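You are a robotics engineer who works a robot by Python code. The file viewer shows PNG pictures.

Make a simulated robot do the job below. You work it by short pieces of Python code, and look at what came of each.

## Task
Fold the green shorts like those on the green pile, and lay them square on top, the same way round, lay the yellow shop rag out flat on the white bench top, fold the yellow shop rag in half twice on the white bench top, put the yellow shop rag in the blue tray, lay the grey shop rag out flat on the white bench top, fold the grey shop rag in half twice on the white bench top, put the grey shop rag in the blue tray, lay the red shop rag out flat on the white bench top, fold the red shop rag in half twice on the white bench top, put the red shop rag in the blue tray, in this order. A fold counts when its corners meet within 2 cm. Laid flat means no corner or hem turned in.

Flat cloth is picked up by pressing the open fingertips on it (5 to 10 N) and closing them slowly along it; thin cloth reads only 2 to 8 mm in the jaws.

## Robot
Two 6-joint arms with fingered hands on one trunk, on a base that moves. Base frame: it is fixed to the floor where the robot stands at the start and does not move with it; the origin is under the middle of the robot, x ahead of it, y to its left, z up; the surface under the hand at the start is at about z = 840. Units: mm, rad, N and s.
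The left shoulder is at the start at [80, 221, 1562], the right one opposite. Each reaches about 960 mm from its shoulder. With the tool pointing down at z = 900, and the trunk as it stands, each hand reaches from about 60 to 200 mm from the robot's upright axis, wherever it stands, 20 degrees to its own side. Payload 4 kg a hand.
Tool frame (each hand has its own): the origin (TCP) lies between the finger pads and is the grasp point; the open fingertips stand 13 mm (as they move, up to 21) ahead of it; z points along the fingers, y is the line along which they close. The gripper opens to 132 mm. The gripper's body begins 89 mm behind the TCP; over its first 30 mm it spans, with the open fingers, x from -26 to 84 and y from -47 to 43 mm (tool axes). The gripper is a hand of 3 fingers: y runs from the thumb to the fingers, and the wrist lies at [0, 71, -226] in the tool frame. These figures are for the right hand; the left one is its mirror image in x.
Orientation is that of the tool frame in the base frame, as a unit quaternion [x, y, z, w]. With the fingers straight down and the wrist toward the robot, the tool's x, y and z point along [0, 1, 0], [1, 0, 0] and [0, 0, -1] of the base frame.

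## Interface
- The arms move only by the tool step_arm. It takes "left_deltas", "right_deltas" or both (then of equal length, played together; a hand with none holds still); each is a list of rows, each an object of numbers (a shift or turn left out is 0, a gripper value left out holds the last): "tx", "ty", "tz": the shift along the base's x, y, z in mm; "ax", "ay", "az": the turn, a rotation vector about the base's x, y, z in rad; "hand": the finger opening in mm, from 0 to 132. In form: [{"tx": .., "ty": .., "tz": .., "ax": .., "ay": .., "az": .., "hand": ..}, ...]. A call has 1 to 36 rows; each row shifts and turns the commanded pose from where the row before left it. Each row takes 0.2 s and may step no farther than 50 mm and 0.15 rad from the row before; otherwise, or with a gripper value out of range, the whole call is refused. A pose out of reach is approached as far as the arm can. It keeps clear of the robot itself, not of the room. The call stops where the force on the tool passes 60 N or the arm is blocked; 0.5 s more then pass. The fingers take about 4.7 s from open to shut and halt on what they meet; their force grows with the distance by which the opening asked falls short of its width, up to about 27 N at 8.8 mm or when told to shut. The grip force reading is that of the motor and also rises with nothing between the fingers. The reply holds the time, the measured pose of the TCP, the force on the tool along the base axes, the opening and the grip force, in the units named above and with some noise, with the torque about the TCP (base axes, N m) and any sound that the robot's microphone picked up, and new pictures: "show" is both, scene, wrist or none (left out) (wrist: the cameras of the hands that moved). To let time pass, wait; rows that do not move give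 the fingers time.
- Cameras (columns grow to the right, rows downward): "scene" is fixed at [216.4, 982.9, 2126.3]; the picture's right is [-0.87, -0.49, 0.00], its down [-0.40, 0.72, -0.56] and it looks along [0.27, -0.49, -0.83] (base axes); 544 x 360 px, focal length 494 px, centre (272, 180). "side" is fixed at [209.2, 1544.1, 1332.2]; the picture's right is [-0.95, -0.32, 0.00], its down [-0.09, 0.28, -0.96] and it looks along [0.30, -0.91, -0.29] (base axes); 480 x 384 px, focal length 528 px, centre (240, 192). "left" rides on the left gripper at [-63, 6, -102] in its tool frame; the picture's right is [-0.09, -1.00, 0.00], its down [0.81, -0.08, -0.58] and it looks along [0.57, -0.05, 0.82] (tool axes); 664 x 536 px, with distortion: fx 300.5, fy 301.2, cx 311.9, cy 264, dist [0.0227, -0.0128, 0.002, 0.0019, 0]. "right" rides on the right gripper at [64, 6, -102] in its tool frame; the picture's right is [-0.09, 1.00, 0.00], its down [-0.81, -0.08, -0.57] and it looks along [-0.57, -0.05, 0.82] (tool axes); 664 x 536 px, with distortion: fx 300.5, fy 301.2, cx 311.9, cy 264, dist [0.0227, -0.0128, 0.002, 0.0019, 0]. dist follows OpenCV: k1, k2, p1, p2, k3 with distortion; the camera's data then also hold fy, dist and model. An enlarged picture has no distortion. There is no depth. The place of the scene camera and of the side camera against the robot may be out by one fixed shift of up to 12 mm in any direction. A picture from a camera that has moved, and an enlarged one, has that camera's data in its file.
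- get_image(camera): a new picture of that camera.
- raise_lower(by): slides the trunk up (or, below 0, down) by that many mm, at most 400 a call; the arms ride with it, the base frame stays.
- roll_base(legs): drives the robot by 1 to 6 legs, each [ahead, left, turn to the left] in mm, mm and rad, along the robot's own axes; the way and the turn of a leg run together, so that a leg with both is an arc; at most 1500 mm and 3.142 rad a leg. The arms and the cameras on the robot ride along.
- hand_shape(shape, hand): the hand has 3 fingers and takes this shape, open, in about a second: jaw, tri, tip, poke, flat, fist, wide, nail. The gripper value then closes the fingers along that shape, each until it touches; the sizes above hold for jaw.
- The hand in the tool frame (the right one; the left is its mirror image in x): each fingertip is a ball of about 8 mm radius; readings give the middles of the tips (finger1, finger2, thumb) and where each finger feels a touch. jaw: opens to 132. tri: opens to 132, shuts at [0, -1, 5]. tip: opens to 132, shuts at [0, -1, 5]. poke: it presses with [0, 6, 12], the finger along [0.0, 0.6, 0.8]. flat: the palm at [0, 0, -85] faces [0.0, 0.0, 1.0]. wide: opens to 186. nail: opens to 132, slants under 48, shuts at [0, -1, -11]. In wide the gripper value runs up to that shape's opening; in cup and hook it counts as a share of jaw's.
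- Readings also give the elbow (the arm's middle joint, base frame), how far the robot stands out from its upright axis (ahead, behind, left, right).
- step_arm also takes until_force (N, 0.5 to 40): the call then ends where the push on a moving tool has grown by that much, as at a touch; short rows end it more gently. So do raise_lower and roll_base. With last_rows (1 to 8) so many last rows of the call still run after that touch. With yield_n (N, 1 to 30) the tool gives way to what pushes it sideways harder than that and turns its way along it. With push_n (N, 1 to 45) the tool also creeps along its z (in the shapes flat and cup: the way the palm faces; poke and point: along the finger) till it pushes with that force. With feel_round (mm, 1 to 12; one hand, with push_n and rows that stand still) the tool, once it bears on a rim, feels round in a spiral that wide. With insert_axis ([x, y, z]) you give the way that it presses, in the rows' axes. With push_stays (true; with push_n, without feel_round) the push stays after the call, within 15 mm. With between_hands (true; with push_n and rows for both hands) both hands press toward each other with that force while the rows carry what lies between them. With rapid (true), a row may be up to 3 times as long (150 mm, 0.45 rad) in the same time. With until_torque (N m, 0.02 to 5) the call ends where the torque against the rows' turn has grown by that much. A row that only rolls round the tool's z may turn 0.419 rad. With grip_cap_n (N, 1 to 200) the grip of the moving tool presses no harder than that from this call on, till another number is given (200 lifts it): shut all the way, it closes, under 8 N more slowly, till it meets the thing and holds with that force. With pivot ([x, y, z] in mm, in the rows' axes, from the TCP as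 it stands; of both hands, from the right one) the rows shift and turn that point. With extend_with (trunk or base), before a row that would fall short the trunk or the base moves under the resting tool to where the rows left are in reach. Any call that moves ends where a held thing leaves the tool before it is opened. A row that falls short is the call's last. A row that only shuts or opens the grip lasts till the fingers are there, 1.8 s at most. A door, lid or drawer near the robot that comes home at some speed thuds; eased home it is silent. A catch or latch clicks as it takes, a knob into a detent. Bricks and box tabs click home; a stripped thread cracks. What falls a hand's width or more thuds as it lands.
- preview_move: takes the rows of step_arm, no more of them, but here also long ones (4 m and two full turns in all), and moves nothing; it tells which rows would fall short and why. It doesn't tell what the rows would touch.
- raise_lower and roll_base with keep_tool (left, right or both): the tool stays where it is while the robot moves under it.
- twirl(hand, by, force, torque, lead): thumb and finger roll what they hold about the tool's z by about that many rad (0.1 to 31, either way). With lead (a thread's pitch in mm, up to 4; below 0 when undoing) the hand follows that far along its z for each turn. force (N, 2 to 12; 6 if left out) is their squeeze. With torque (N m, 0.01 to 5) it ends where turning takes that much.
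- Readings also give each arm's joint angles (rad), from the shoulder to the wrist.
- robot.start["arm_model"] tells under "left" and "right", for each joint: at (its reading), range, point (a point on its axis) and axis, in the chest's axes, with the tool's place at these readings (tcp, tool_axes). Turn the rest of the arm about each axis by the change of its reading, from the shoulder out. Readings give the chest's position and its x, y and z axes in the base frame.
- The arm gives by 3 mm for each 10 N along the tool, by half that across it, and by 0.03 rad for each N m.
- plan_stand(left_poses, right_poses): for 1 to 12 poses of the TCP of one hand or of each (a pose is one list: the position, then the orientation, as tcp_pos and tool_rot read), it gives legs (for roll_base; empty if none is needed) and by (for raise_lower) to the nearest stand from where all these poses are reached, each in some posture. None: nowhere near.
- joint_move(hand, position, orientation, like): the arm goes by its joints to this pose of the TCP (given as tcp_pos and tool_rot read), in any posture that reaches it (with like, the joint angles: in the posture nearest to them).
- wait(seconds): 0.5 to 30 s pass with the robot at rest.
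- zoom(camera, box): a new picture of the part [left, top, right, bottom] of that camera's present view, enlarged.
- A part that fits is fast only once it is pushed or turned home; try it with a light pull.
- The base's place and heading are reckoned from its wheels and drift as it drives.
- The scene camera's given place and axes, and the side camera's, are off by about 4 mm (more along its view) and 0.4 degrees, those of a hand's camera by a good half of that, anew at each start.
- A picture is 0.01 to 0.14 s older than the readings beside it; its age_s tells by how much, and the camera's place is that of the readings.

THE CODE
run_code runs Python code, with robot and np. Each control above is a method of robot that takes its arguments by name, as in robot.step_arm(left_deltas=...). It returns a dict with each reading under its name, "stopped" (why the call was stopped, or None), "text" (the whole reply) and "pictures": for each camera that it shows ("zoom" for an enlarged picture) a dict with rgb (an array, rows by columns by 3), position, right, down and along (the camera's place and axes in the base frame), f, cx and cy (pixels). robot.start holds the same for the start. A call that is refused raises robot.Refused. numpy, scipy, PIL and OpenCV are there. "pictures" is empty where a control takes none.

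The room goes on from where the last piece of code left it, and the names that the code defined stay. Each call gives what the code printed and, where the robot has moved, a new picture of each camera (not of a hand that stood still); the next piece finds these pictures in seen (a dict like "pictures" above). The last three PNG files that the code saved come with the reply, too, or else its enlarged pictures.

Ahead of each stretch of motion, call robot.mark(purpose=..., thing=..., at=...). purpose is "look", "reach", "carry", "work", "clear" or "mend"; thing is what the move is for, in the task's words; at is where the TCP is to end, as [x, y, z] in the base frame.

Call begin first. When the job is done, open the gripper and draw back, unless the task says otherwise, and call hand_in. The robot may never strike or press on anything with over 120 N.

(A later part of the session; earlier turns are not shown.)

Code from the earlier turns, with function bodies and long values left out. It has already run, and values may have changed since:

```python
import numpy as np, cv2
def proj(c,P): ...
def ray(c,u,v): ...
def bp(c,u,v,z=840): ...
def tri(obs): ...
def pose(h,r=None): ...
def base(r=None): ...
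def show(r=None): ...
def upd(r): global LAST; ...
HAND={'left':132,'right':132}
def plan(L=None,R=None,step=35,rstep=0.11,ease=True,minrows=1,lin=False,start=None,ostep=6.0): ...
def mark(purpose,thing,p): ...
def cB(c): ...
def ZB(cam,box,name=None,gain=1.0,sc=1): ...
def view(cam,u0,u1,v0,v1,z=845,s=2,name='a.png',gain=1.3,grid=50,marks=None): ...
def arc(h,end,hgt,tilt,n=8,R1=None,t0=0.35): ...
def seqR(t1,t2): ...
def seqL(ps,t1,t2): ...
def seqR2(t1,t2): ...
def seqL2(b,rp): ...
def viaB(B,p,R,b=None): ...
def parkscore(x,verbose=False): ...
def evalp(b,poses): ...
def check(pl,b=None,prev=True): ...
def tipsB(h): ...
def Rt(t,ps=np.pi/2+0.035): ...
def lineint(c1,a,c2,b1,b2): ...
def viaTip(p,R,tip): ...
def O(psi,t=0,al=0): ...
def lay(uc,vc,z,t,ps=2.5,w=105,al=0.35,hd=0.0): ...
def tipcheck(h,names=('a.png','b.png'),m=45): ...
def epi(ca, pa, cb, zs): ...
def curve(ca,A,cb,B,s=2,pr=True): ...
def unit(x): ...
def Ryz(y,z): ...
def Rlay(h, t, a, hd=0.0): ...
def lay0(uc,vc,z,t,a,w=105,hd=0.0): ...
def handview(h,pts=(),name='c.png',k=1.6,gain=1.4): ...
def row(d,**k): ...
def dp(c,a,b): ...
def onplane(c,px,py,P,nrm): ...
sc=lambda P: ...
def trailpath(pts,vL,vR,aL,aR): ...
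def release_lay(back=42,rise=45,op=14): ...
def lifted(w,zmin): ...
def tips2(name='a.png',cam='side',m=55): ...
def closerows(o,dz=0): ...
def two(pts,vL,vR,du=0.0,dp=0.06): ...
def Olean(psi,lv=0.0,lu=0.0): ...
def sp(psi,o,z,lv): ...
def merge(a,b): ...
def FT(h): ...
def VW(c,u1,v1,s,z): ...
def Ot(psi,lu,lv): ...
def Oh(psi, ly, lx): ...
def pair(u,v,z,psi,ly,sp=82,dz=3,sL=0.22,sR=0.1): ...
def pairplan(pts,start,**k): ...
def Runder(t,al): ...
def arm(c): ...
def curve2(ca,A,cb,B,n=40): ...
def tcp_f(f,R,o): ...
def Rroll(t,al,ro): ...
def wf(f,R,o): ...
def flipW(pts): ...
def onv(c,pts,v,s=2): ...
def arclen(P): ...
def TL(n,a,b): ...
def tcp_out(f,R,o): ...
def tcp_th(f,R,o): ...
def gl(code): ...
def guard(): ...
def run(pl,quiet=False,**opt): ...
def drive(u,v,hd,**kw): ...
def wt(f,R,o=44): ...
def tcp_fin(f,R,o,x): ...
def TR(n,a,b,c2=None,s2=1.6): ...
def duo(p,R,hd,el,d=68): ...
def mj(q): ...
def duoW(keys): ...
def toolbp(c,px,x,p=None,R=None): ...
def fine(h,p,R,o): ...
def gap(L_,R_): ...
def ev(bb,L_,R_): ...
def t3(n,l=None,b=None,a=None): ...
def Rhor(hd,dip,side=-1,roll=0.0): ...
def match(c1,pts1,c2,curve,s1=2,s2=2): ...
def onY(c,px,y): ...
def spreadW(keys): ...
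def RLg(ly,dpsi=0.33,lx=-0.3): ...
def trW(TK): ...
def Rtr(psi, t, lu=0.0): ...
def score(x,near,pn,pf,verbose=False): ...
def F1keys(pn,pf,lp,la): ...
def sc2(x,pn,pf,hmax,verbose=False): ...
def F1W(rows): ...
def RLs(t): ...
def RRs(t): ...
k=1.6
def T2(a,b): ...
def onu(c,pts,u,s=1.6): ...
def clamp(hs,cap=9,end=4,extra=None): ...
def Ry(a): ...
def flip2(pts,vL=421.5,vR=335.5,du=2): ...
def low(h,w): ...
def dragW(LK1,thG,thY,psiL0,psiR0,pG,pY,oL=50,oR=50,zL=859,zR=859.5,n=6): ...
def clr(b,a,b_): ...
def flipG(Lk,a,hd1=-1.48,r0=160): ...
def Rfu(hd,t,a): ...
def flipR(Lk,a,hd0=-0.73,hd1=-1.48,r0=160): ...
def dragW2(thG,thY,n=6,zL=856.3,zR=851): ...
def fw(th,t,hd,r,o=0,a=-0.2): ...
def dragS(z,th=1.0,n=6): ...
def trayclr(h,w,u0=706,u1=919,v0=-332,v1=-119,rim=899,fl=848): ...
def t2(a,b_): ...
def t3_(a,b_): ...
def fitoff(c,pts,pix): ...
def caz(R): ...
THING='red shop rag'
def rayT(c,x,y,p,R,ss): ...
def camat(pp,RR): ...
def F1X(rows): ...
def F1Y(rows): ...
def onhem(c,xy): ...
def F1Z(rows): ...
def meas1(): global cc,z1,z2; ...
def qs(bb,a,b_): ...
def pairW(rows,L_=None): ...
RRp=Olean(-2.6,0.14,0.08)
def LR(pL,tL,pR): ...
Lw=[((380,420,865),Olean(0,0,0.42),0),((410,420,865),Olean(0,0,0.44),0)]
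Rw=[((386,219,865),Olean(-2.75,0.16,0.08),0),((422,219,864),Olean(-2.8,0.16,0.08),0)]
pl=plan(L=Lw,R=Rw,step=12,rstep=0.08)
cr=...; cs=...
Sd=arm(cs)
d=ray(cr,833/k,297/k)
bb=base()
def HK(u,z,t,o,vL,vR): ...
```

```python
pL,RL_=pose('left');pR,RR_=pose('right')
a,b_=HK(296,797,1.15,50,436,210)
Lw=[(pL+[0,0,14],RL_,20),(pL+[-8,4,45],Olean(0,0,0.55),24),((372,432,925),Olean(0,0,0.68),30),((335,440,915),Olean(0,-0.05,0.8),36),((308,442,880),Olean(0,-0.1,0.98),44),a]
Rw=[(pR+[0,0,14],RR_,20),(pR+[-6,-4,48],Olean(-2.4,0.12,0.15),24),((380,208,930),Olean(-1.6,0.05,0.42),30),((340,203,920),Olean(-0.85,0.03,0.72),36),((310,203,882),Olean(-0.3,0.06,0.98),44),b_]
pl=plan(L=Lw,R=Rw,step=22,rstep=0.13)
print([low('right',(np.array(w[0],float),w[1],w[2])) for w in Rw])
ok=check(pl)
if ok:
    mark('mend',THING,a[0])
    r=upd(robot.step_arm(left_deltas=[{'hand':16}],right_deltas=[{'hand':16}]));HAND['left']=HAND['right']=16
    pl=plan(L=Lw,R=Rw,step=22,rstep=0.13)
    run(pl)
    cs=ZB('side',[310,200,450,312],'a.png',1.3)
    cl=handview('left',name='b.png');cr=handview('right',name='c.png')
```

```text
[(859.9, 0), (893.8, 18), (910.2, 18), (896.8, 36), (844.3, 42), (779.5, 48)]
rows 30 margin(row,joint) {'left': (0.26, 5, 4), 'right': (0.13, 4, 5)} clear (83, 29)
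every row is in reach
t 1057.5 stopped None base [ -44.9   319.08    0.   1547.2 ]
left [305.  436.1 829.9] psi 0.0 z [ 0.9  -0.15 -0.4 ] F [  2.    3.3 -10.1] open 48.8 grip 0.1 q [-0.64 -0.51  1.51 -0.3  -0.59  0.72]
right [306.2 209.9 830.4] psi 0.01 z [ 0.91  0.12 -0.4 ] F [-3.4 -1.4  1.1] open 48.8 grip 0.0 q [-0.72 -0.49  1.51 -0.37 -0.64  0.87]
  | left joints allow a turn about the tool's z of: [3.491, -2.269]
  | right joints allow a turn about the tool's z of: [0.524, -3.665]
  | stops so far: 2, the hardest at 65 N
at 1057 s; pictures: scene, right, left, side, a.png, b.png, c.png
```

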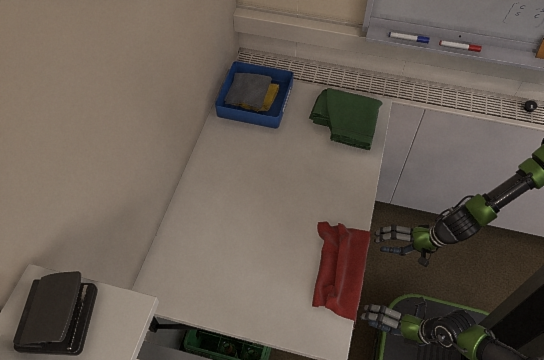

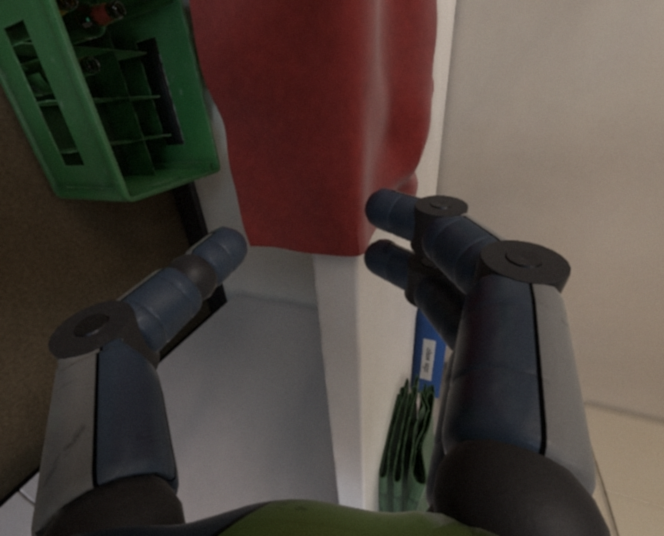

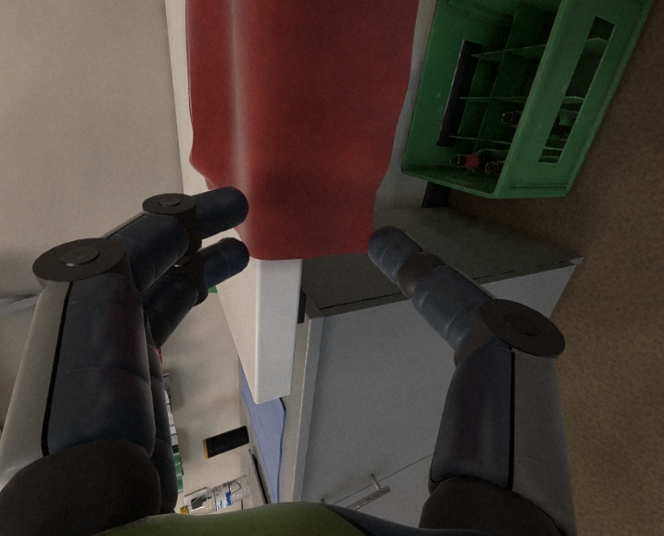

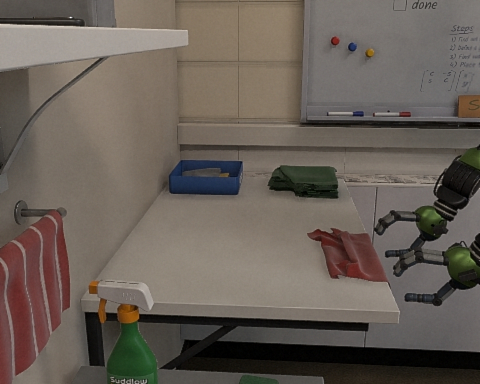

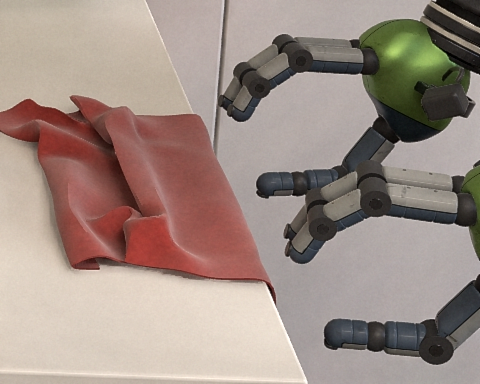

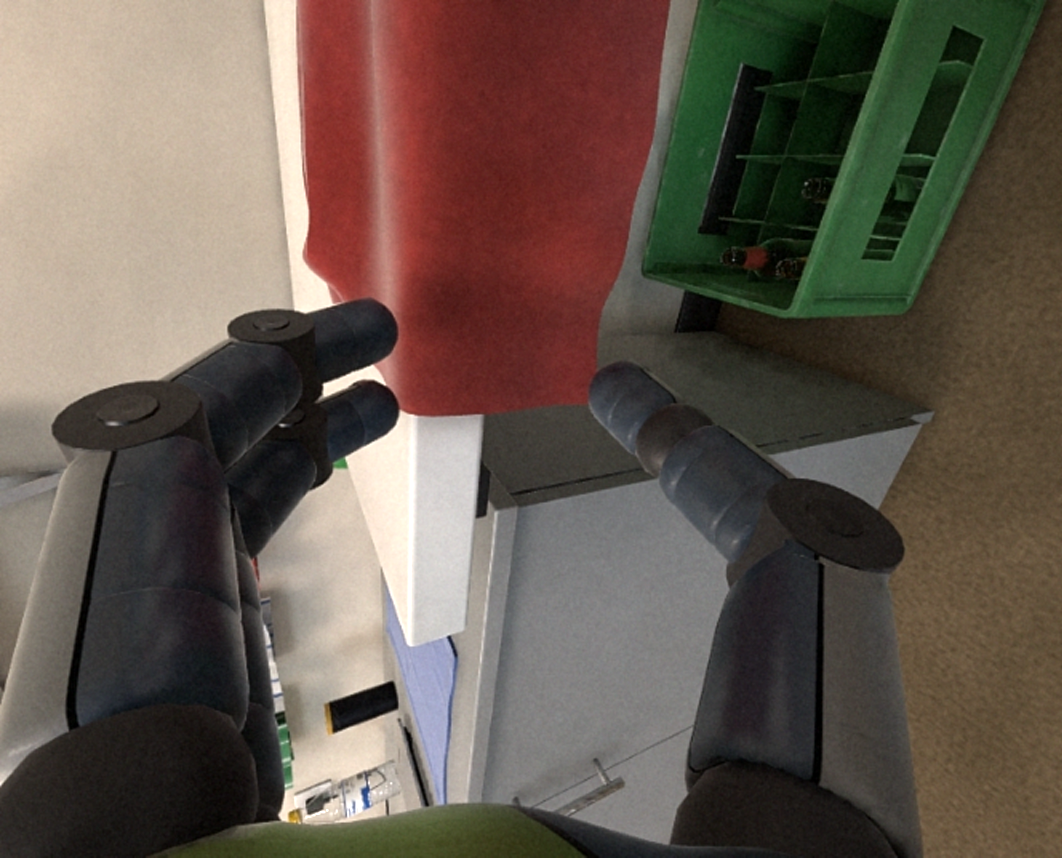

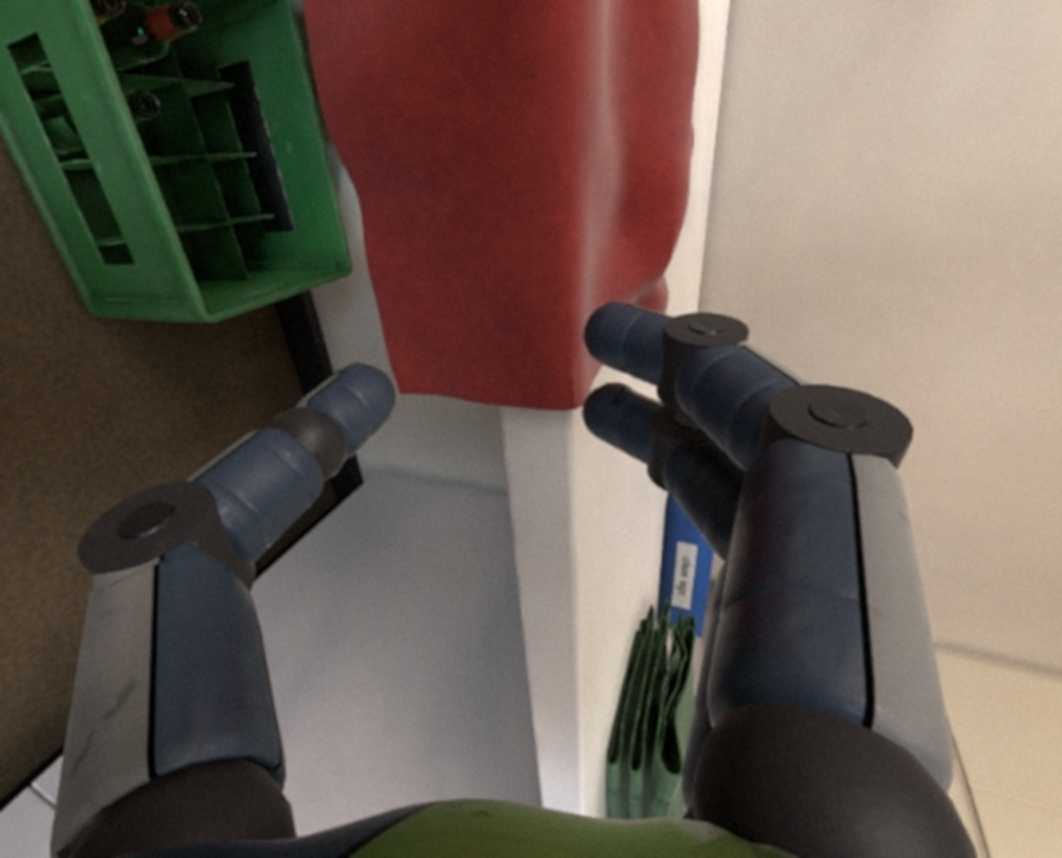

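```python
def onu(c,x,y,u):
    d=ray(c,x/k,y/k);return np.round(c['position']+d*(u-c['position'][0])/d[0],1)
for u in(335,342,348):
    print(u,'L corner',onu(cl,597,403,u),'L hem',onu(cl,603,300,u),onu(cl,650,130,u),'R corner',onu(cr,399,392,u),'R hem',onu(cr,358,200,u))
print('L shoulder',onu(cl,410,415,348),onu(cl,483,414,349),'R',onu(cr,572,409,348),onu(cr,502,406,349))
Sd=arm(cs)
print(onv(Sd,[(276,303),(268,282)],456,s=1))
z1=ZB('side',[365,255,425,303],'a.png',1.5)
cc=ZB('scene',[295,210,405,330],'b.png',1.4)
```

```text
335 L corner [335.  457.9 773.3] L hem [335.  420.2 779.4] [335.  371.9 774.2] R corner [335.  192.1 776.3] R hem [335.  254.9 775.6]
342 L corner [342.  461.6 767.5] L hem [342.  421.9 773.9] [342.  371.  768.5] R corner [342.  188.3 770.5] R hem [342.  254.6 769.8]
348 L corner [348.  464.9 762.6] L hem [348.  423.4 769.2] [348.  370.2 763.6] R corner [348.  185.  765.6] R hem [348.  254.3 764.8]
L shoulder [348.  461.1 839.9] [349.  464.4 812.5] R [348.  186.5 836.5] [349.  183.9 810. ]
[[345.02526333 456.         830.38203773]
 [350.86788881 456.         843.97484289]]
at 1057 s; pictures: a.png, b.png
```

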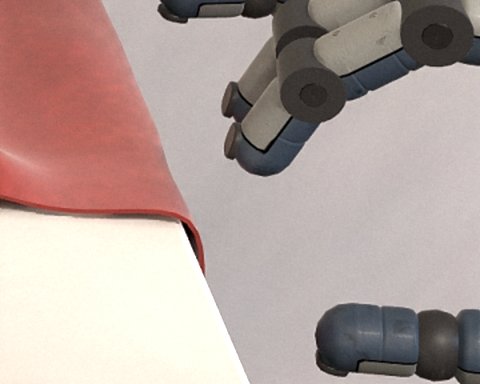

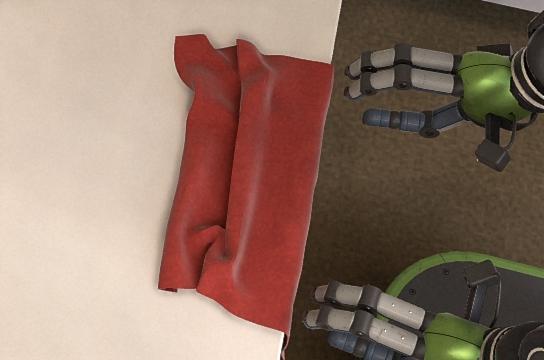

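```python
vL_,vR_=441.5,208.5
P1=[HK(305,768,1.28,72,440,209),HK(325,754,1.38,96,vL_,vR_),HK(345,753,1.4,102,vL_,vR_),HK(360,755,1.4,102,vL_,vR_)]
def benchclr(h,w):
    f,r=fine(h,np.array(w[0],float),w[1],w[2])
    du=np.maximum(349-f[:,0],0);dz=np.maximum(np.maximum(f[:,2]-842,812-f[:,2]),0)
    d=np.hypot(du,dz)-r;return round(float(d.min()),1),int(d.argmin())
pl=plan(L=[w[0] for w in P1],R=[w[1] for w in P1],step=12,rstep=0.06,ostep=5.0)
print(min(benchclr('left',(p,R.as_matrix(),o)) for p,R,o in zip(*pl['left'])),min(benchclr('right',(p,R.as_matrix(),o)) for p,R,o in zip(*pl['right'])))
print([np.round(w[0][0]) for w in P1])
ok=check(pl)
```

```text
(9.4, 0) (9.8, 18)
[array([314., 441., 812.]), array([332., 442., 811.]), array([351., 442., 813.]), array([366., 442., 815.])]
rows 15 margin(row,joint) {'left': (0.62, 15, 1), 'right': (0.67, 0, 1)} clear (83, 0)
every row is in reach
at 1057 s; pictures: scene, side
```

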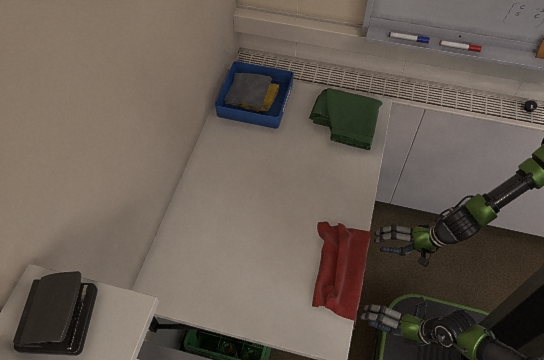

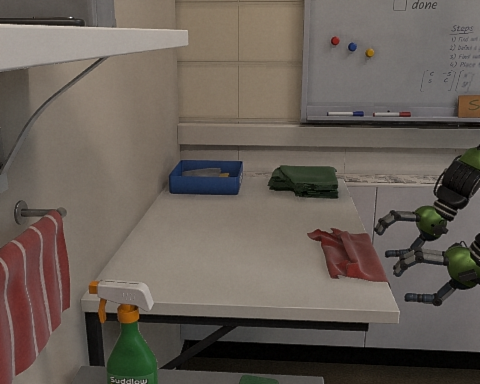

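```python
P1=[HK(298,770,1.28,80,440,209),HK(318,755,1.38,103,vL_,vR_),HK(342,753,1.4,104,vL_,vR_),HK(360,755,1.4,104,vL_,vR_)]
pl=plan(L=[w[0] for w in P1],R=[w[1] for w in P1],step=12,rstep=0.06,ostep=5.0)
print(min(benchclr('left',(p,R.as_matrix(),o)) for p,R,o in zip(*pl['left'])))
mark('mend',THING,P1[-1][0][0])
run(pl)
print(tipsB('left'),tipsB('right'))
cs=ZB('side',[350,250,450,330],'a.png',1.4)
cl=handview('left',name='b.png',gain=1.7);cr=handview('right',name='c.png',gain=1.7)
```

```text
(18.9, 0)
t 1061.2 stopped None base [ -44.52  318.98    0.   1547.2 ]
left [367.1 442.5 815.1] psi 0.02 z [ 0.97 -0.15 -0.17] F [  2.2   3.2 -10.3] open 105.3 grip 0.0 q [-0.47 -0.34  1.17 -0.89 -0.24  1.14]
right [366.1 208.1 815.2] psi -0.04 z [ 0.98  0.12 -0.17] F [-2.6 -2.1  2.2] open 105.6 grip 0.0 q [-0.59 -0.32  1.17 -0.98 -0.34  1.34]
  | left joints allow a turn about the tool's z of: [1.571, 0.0]
  | right joints allow a turn about the tool's z of: [0.175, -1.571]
  | stops so far: 2, the hardest at 65 N
[[380.03221019 430.7024175  873.08375643]
 [384.16280043 452.68716535 871.19190915]
 [361.36903613 441.72659147 754.39751661]] [[379.78009861 219.96449819 871.9715034 ]
 [384.29098133 195.69452805 872.81440724]
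 [360.13369415 208.50271934 754.61006843]]
at 1061 s; pictures: scene, right, left, side, a.png, b.png, c.png
```

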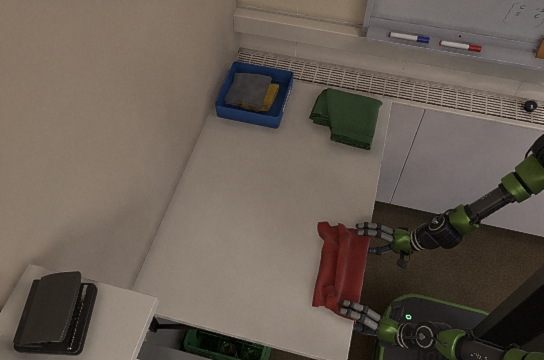

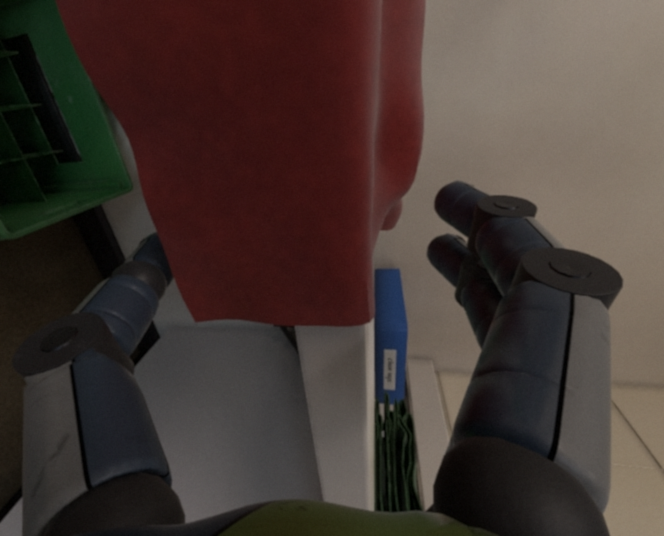

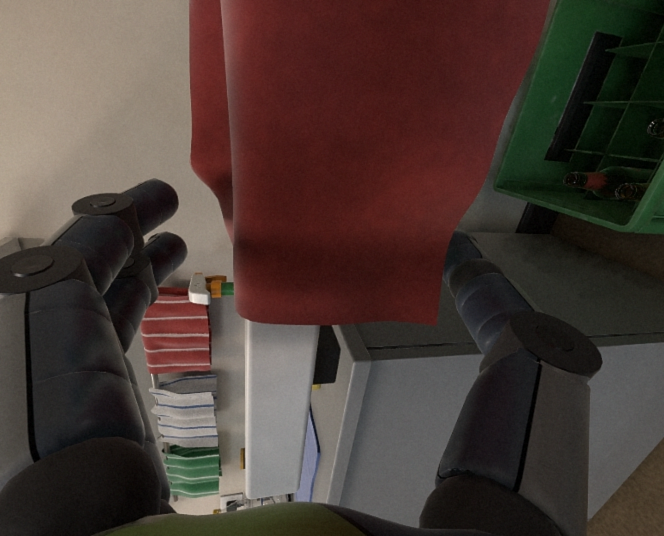

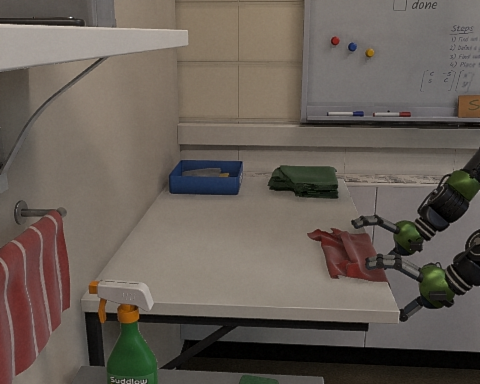

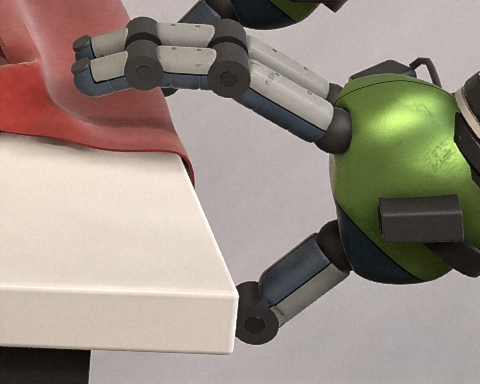

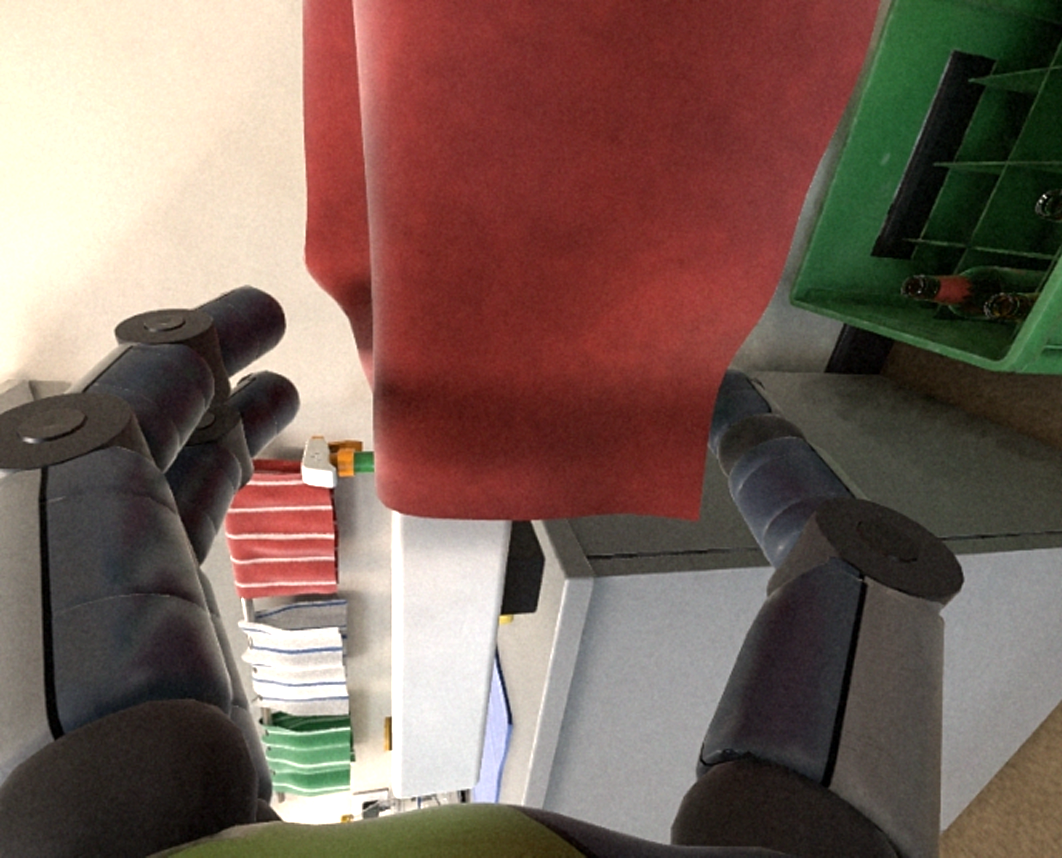

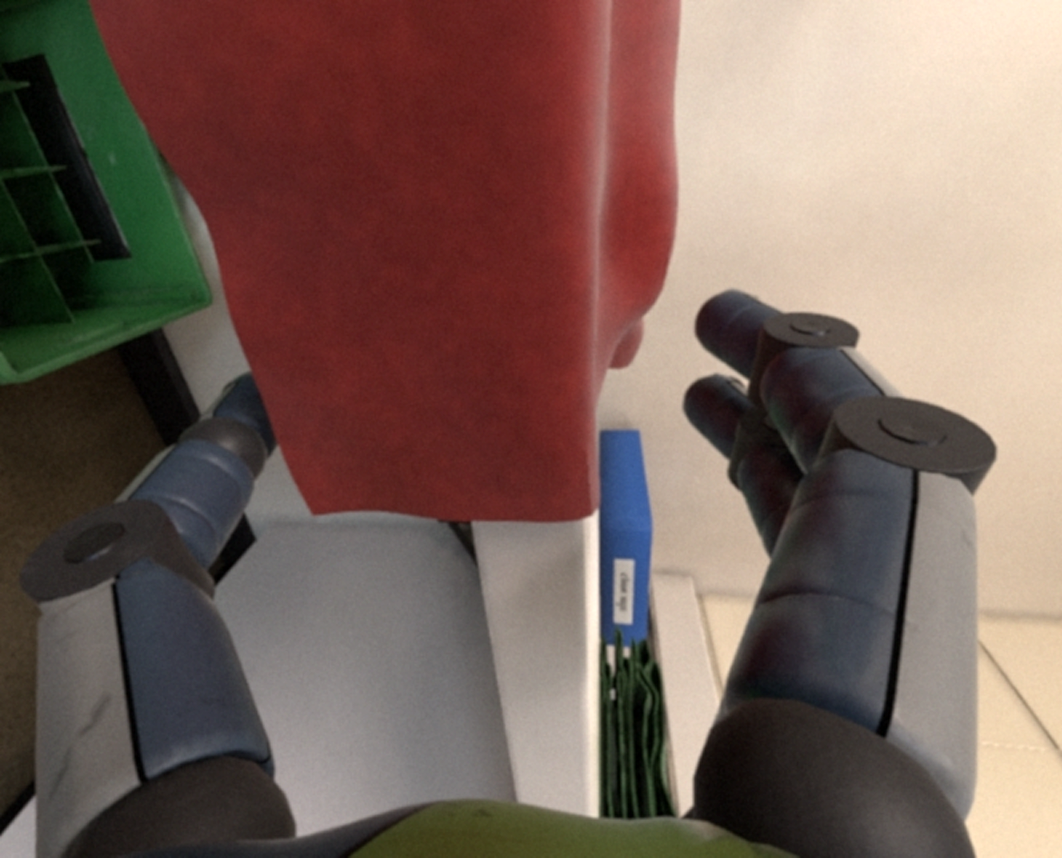

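```python
def camAt(c,h,pp,RR):
    p,R=pose(h);c=dict(c);M=RR@R.T
    c['position']=np.array(pp,float)+M@(c['position']-p)
    for kk in('right','down','along'): c[kk]=M@c[kk]
    return c
c0l=camAt(cl,'left',(305,436.1,829.9),Rlay('left',1.15,0.15));c0r=camAt(cr,'right',(306.2,209.9,830.4),Rlay('right',1.15,0.12))
print(tri([(c0l,597/k,403/k),(cl,699/k,519/k)]),tri([(c0r,399/k,392/k),(cr,313/k,514/k)]))
for u in(335,342,348): print(u,onu(cl,699,519,u),onu(cl,712,420,u),onu(cr,313,514,u),onu(cr,275,430,u))
```

```text
(array([334.2, 457.5, 774.2]), [0.2, 0.2]) (array([341.3, 188.7, 771.5]), [0.6, 0.6])
335 [335.  458.1 773.7] [335.  433.6 778.4] [335.  194.5 777.6] [335.  215.9 775.7]
342 [342.  463.8 767.7] [342.  437.1 772.8] [342.  188.5 771.7] [342.  211.9 769.6]
348 [348.  468.7 762.5] [348. 440. 768.] [348.  183.3 766.7] [348.  208.5 764.4]
at 1061 s; pictures: none, as the robot has not moved
```

```python
vL_,vR_=439,209
P2=[HK(358,763,1.4,104,vL_,vR_),HK(348,767.5,1.4,100,vL_,vR_),HK(335,772,1.38,90,vL_,vR_),HK(321,781,1.35,74,vL_,vR_),HK(310,795,1.3,56,vL_,vR_),HK(304,810,1.25,38,vL_,vR_)]
pl=plan(L=[w[0] for w in P2],R=[w[1] for w in P2],step=8,rstep=0.06,ostep=5.0)
print(min(benchclr('left',(p,R.as_matrix(),o)) for p,R,o in zip(*pl['left'])))
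if check(pl):
    run(pl)
    cs=ZB('side',[360,240,460,320],'a.png',1.4)
    cl=handview('left',name='b.png',gain=1.7);cr=handview('right',name='c.png',gain=1.7)
```

```text
(17.9, 0)
rows 17 margin(row,joint) {'left': (0.62, 0, 1), 'right': (0.67, 17, 1)} clear (87, 2)
every row is in reach
t 1065.6 stopped None base [ -45.12  319.03    0.   1547.2 ]
left [308.5 439.8 838.6] psi -0.0 z [ 0.94 -0.14 -0.31] F [  1.9   3.6 -10. ] open 37.0 grip 0.0 q [-0.68 -0.52  1.48 -0.52 -0.51  0.95]
right [309.2 208.5 837.2] psi 0.01 z [ 0.94  0.12 -0.31] F [-2.6 -1.3  1.3] open 37.3 grip 0.0 q [-0.79 -0.49  1.46 -0.6  -0.58  1.13]
  | left joints allow a turn about the tool's z of: [3.491, -0.175]
  | right joints allow a turn about the tool's z of: [0.349, -3.665]
  | stops so far: 2, the hardest at 65 N
at 1066 s; pictures: scene, right, left, side, a.png, b.png, c.png
```

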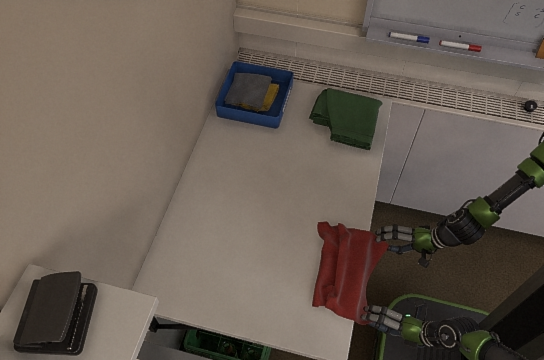

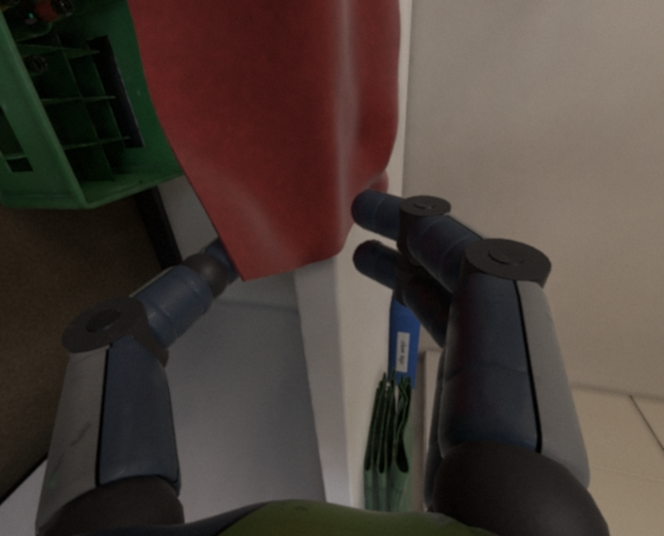

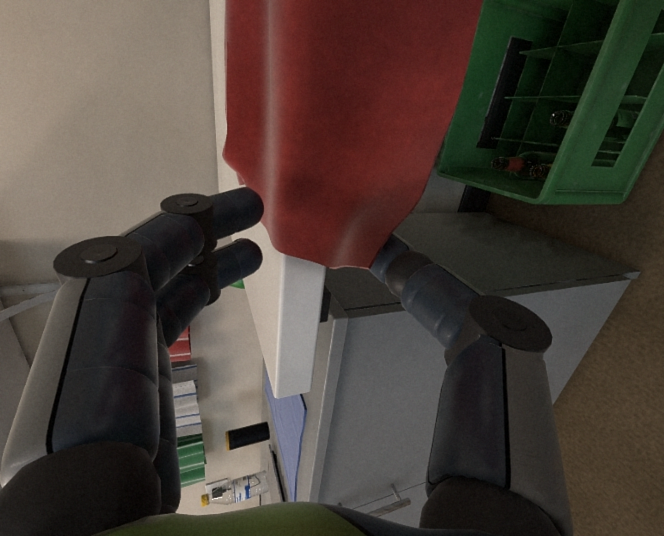

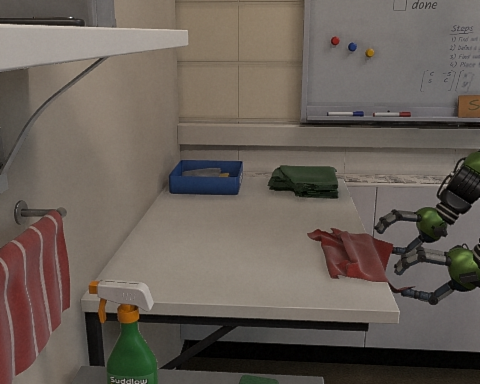

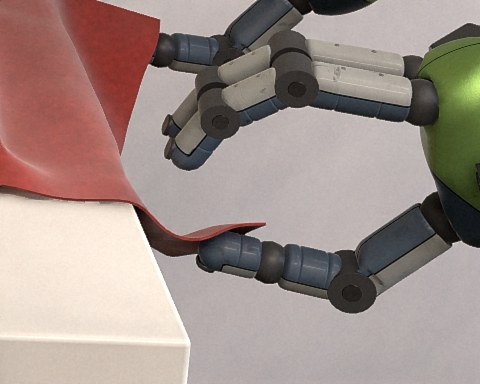

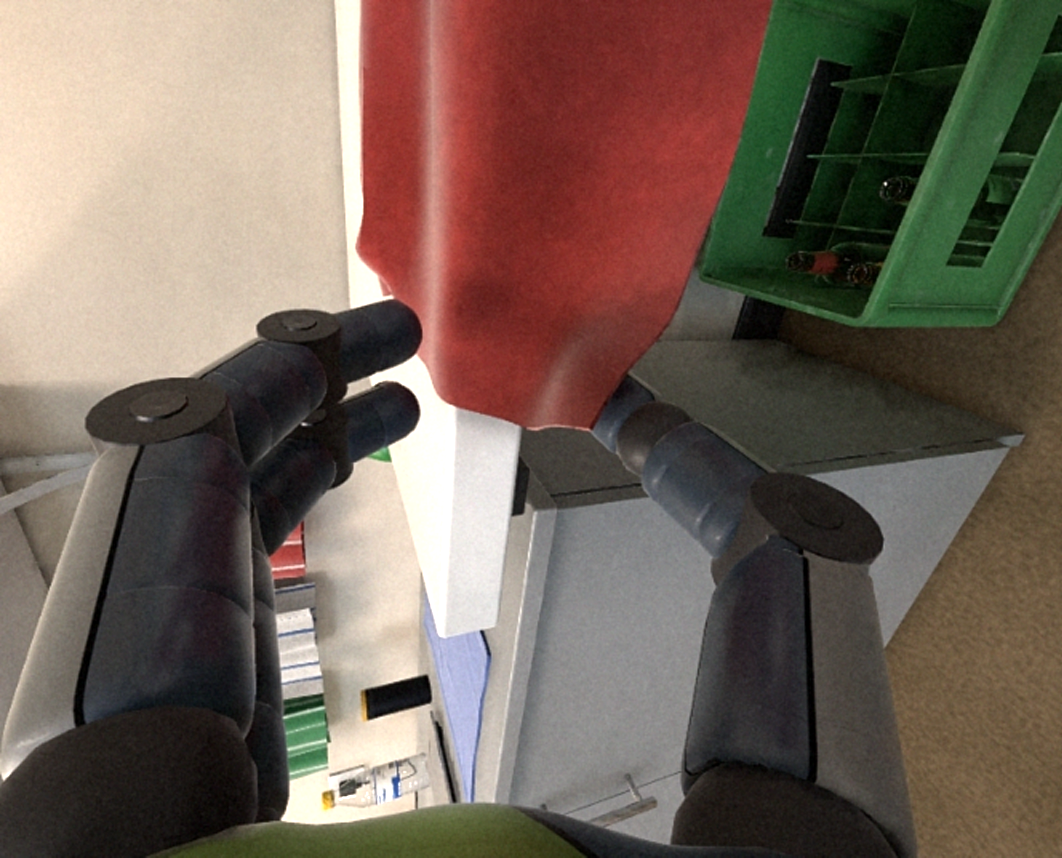

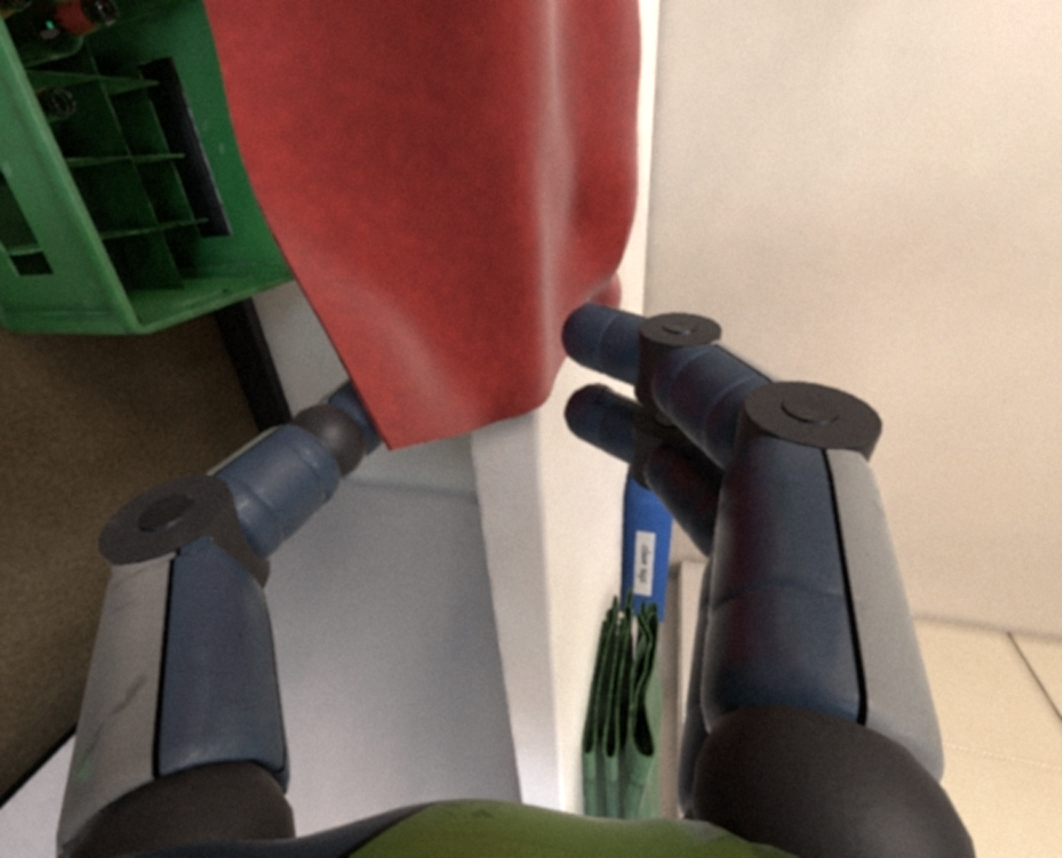

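```python
Sd=arm(cs)
tl=tipsB('left');tr_=tipsB('right');print(tl[2],tr_[2],proj(Sd,tl[2]),proj(Sd,tr_[2]))
print('L tip',tri([(cl,590/k,429/k),(Sd,265,224)]),'R tip',tri([(cr,388/k,448/k),(Sd,160,19)]))
for z in(818,821,824): print(z,bp(cl,590/k,429/k,z),bp(cl,535/k,429/k,z),bp(cr,388/k,448/k,z),bp(cr,450/k,435/k,z))
```

```text
[303.27931684 439.61789313 810.53149817] [304.06047599 209.84609484 809.6335659 ] [232.66508796 259.11655221] [127.24212231  50.39406717]
L tip (array([288.9, 438.5, 825.3]), [2.5, 2.5]) R tip (array([286.2, 204.6, 822.3]), [3.4, 3.4])
818 [296.  444.8 818. ] [326.1 460.6 818. ] [286.9 204.8 818. ] [317.3 190.7 818. ]
821 [291.5 442.2 821. ] [320.1 457.2 821. ] [282.9 207.6 821. ] [311.7 194.2 821. ]
824 [287.  439.5 824. ] [314.1 453.8 824. ] [278.8 210.4 824. ] [306.1 197.8 824. ]
at 1066 s; pictures: none, as the robot has not moved
```

```python
def clampT(hs,cap=8,end=3,extra=None):
    rows={};n=max(int(np.ceil((HAND[h]-end)/5)) for h in hs)
    for h in hs:
        p,R=pose(h);o=HAND[h];d=-R[:,1]*(o-end)/2/n+(np.array((extra or {}).get(h,[0,0,0]),float)/n)
        rows[h+'_deltas']=[row(d,hand=float(max(0,o-(o-end)*(i+1)/n))) for i in range(n)]+[{'hand':0}]
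    r=upd(robot.step_arm(grip_cap_n=cap,**rows))
    for h in hs: HAND[h]=0
    return r
print(HAND)
r=clampT(('left','right'),8,3,{'left':[4,-5,5],'right':[3,4,5]})
show()
cs=ZB('side',[360,240,460,320],'a.png',1.4)
cl=handview('left',name='b.png',gain=1.7);cr=handview('right',name='c.png',gain=1.7)
```

```text
{'left': 38.0, 'right': 38.0}
t 1068.2 stopped None base [ -45.03  319.      0.   1547.2 ]
left [307.7 434.9 826.2] psi -0.0 z [ 0.94 -0.14 -0.31] F [  1.5   3.7 -10.7] open 2.8 grip 7.9 q [-0.72 -0.48  1.42 -0.57 -0.5   1.04]
right [307.4 213.1 825.8] psi 0.01 z [ 0.94  0.12 -0.31] F [-2.4 -1.9  1.9] open 4.1 grip 8.2 q [-0.83 -0.46  1.4  -0.65 -0.58  1.21]
  | left joints allow a turn about the tool's z of: [2.793, -0.175]
  | right joints allow a turn about the tool's z of: [0.349, -2.618]
  | stops so far: 2, the hardest at 65 N
at 1068 s; pictures: scene, right, left, side, a.png, b.png, c.png
```

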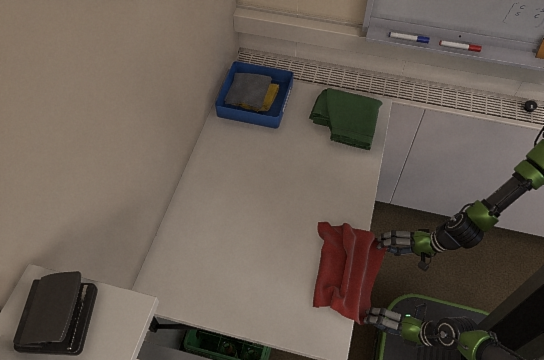

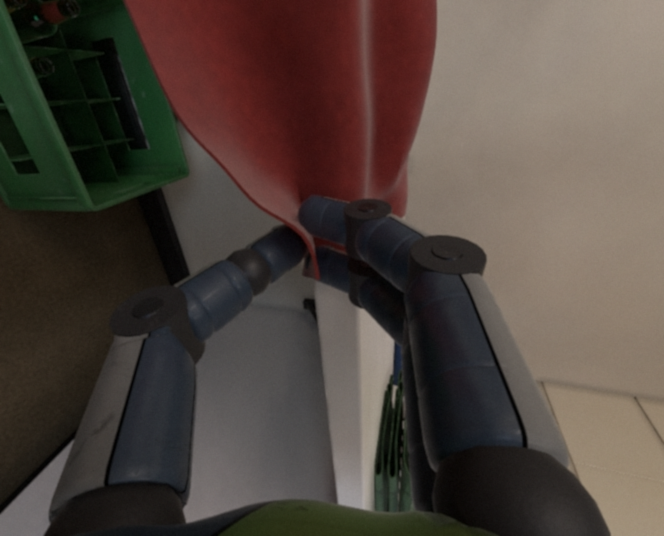

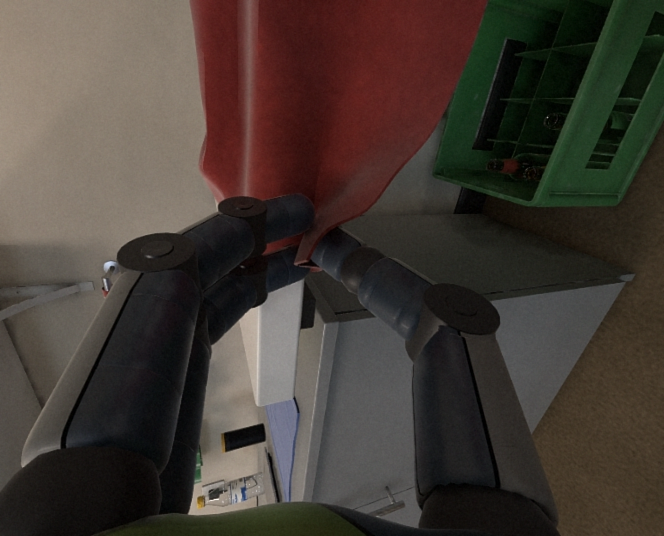

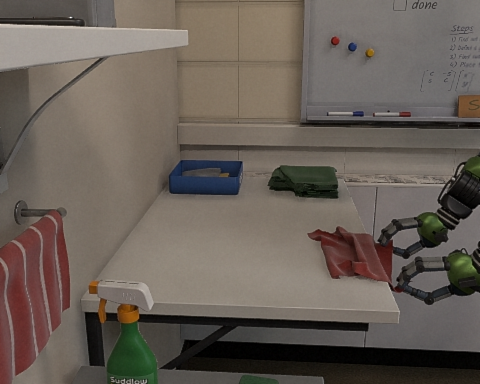

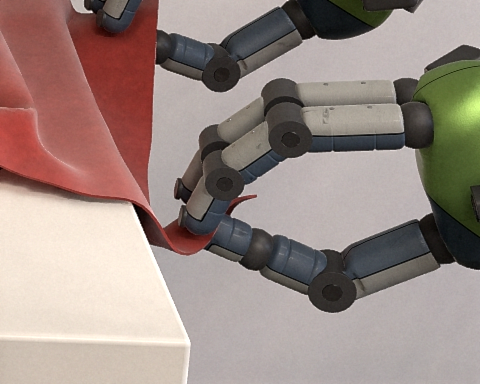

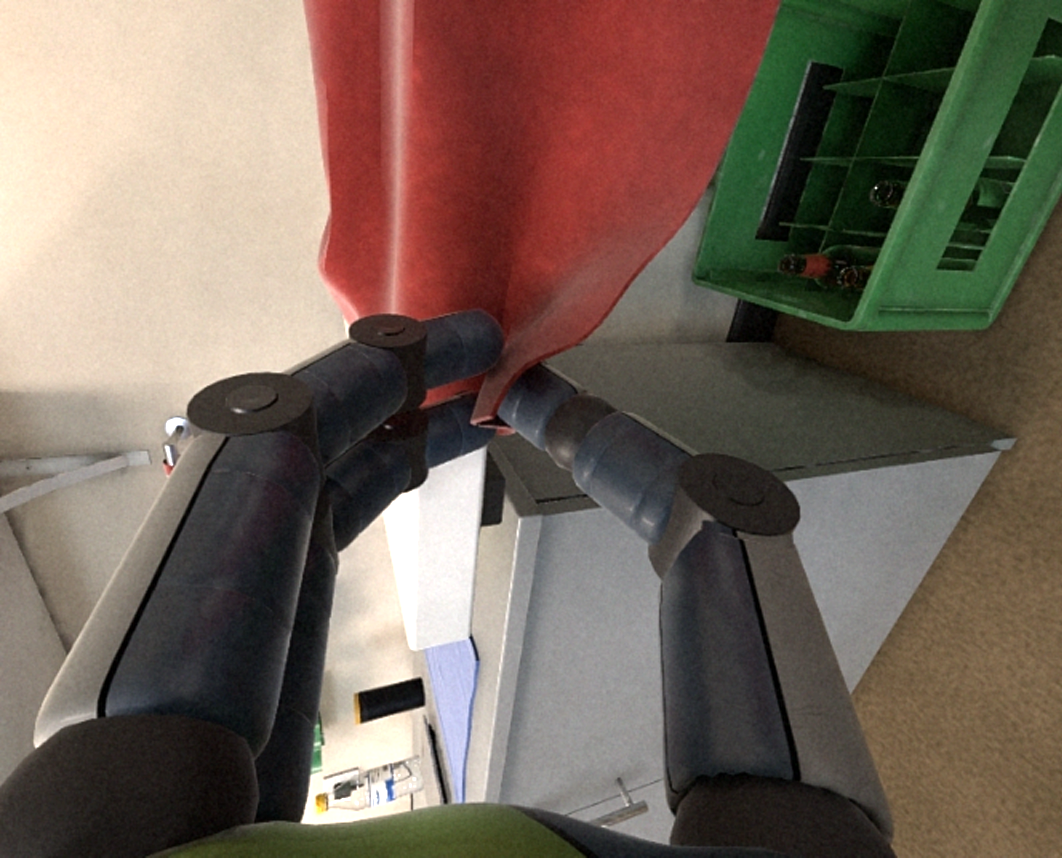

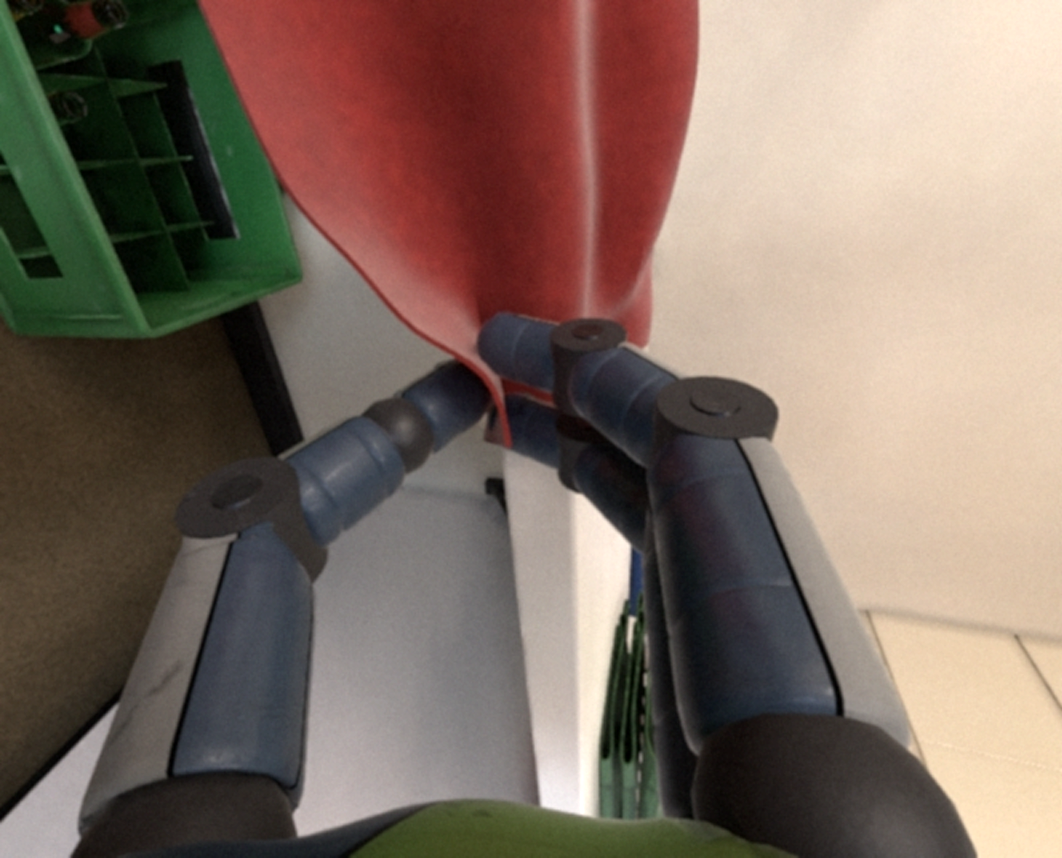

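```python
def TW(pts,aL=0.12,aR=0.1,vc=324):
    Lw=[];Rw=[]
    for u,z,t,sp in pts:
        Lw.append((np.array([u,vc+sp/2,z],float),Rlay('left',t,aL),0));Rw.append((np.array([u,vc-sp/2,z],float),Rlay('right',t,aR),0))
    return Lw,Rw
Lw,Rw=TW([(309,865,1.22,230),(312,940,1.15,237),(312,1020,1.15,239),(312,1085,1.2,240)])
print([ev(base(),a,b_)+' c%d'%clr(base(),a,b_) for a,b_ in zip(Lw,Rw)])
L3,R3=TW([(400,1080,1.15,240),(480,1070,1.1,240),(580,965,0.9,240),(520,940,0.85,240),(450,872,0.9,240)])
print([ev(base(),a,b_)+' c%d'%clr(base(),a,b_) for a,b_ in zip(L3,R3)])
pl=plan(L=Lw,R=Rw,step=20)
if check(pl):
    mark('mend',THING,Lw[-1][0])
    run(pl)
    robot.wait(seconds=0.8)
    cs=ZB('side',[300,130,470,310],'a.png',1.3)
    cl=handview('left',name='b.png',gain=1.5);cr=handview('right',name='c.png',gain=1.5)
```

```text
['L0.60/1 R0.62/1 c80', 'L0.51/1 R0.54/1 c87', 'L0.36/2 R0.37/2 c89', 'L0.18/2 R0.19/2 c90']
['L0.30/2 R0.31/2 c90', 'L0.48/2 R0.49/2 c90', 'L0.60/4 R0.60/4 c90', 'L0.58/4 R0.58/4 c90', 'L0.66/4 R0.69/4 c90']
rows 15 margin(row,joint) {'left': (0.18, 15, 2), 'right': (0.19, 15, 2)} clear (77, 0)
every row is in reach
t 1072.1 stopped None base [ -45.53  319.03    0.   1547.2 ]
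left [ 311.7  444.  1085.2] psi -0.0 z [ 0.93 -0.12 -0.36] F [  1.4   3.3 -10.1] open 2.8 grip 8.3 q [-0.63 -0.75  2.39 -0.22 -1.19  0.56]
right [ 311.3  203.8 1084.5] psi 0.0 z [ 0.93  0.1  -0.36] F [-2.9 -1.7  0.9] open 3.9 grip 7.7 q [-0.73 -0.72  2.38 -0.28 -1.23  0.68]
  | left joints allow a turn about the tool's z of: [3.665, -2.269]
  | right joints allow a turn about the tool's z of: [1.92, -3.84]
  | stops so far: 2, the hardest at 65 N
at 1073 s; pictures: scene, right, left, side, a.png, b.png, c.png
```

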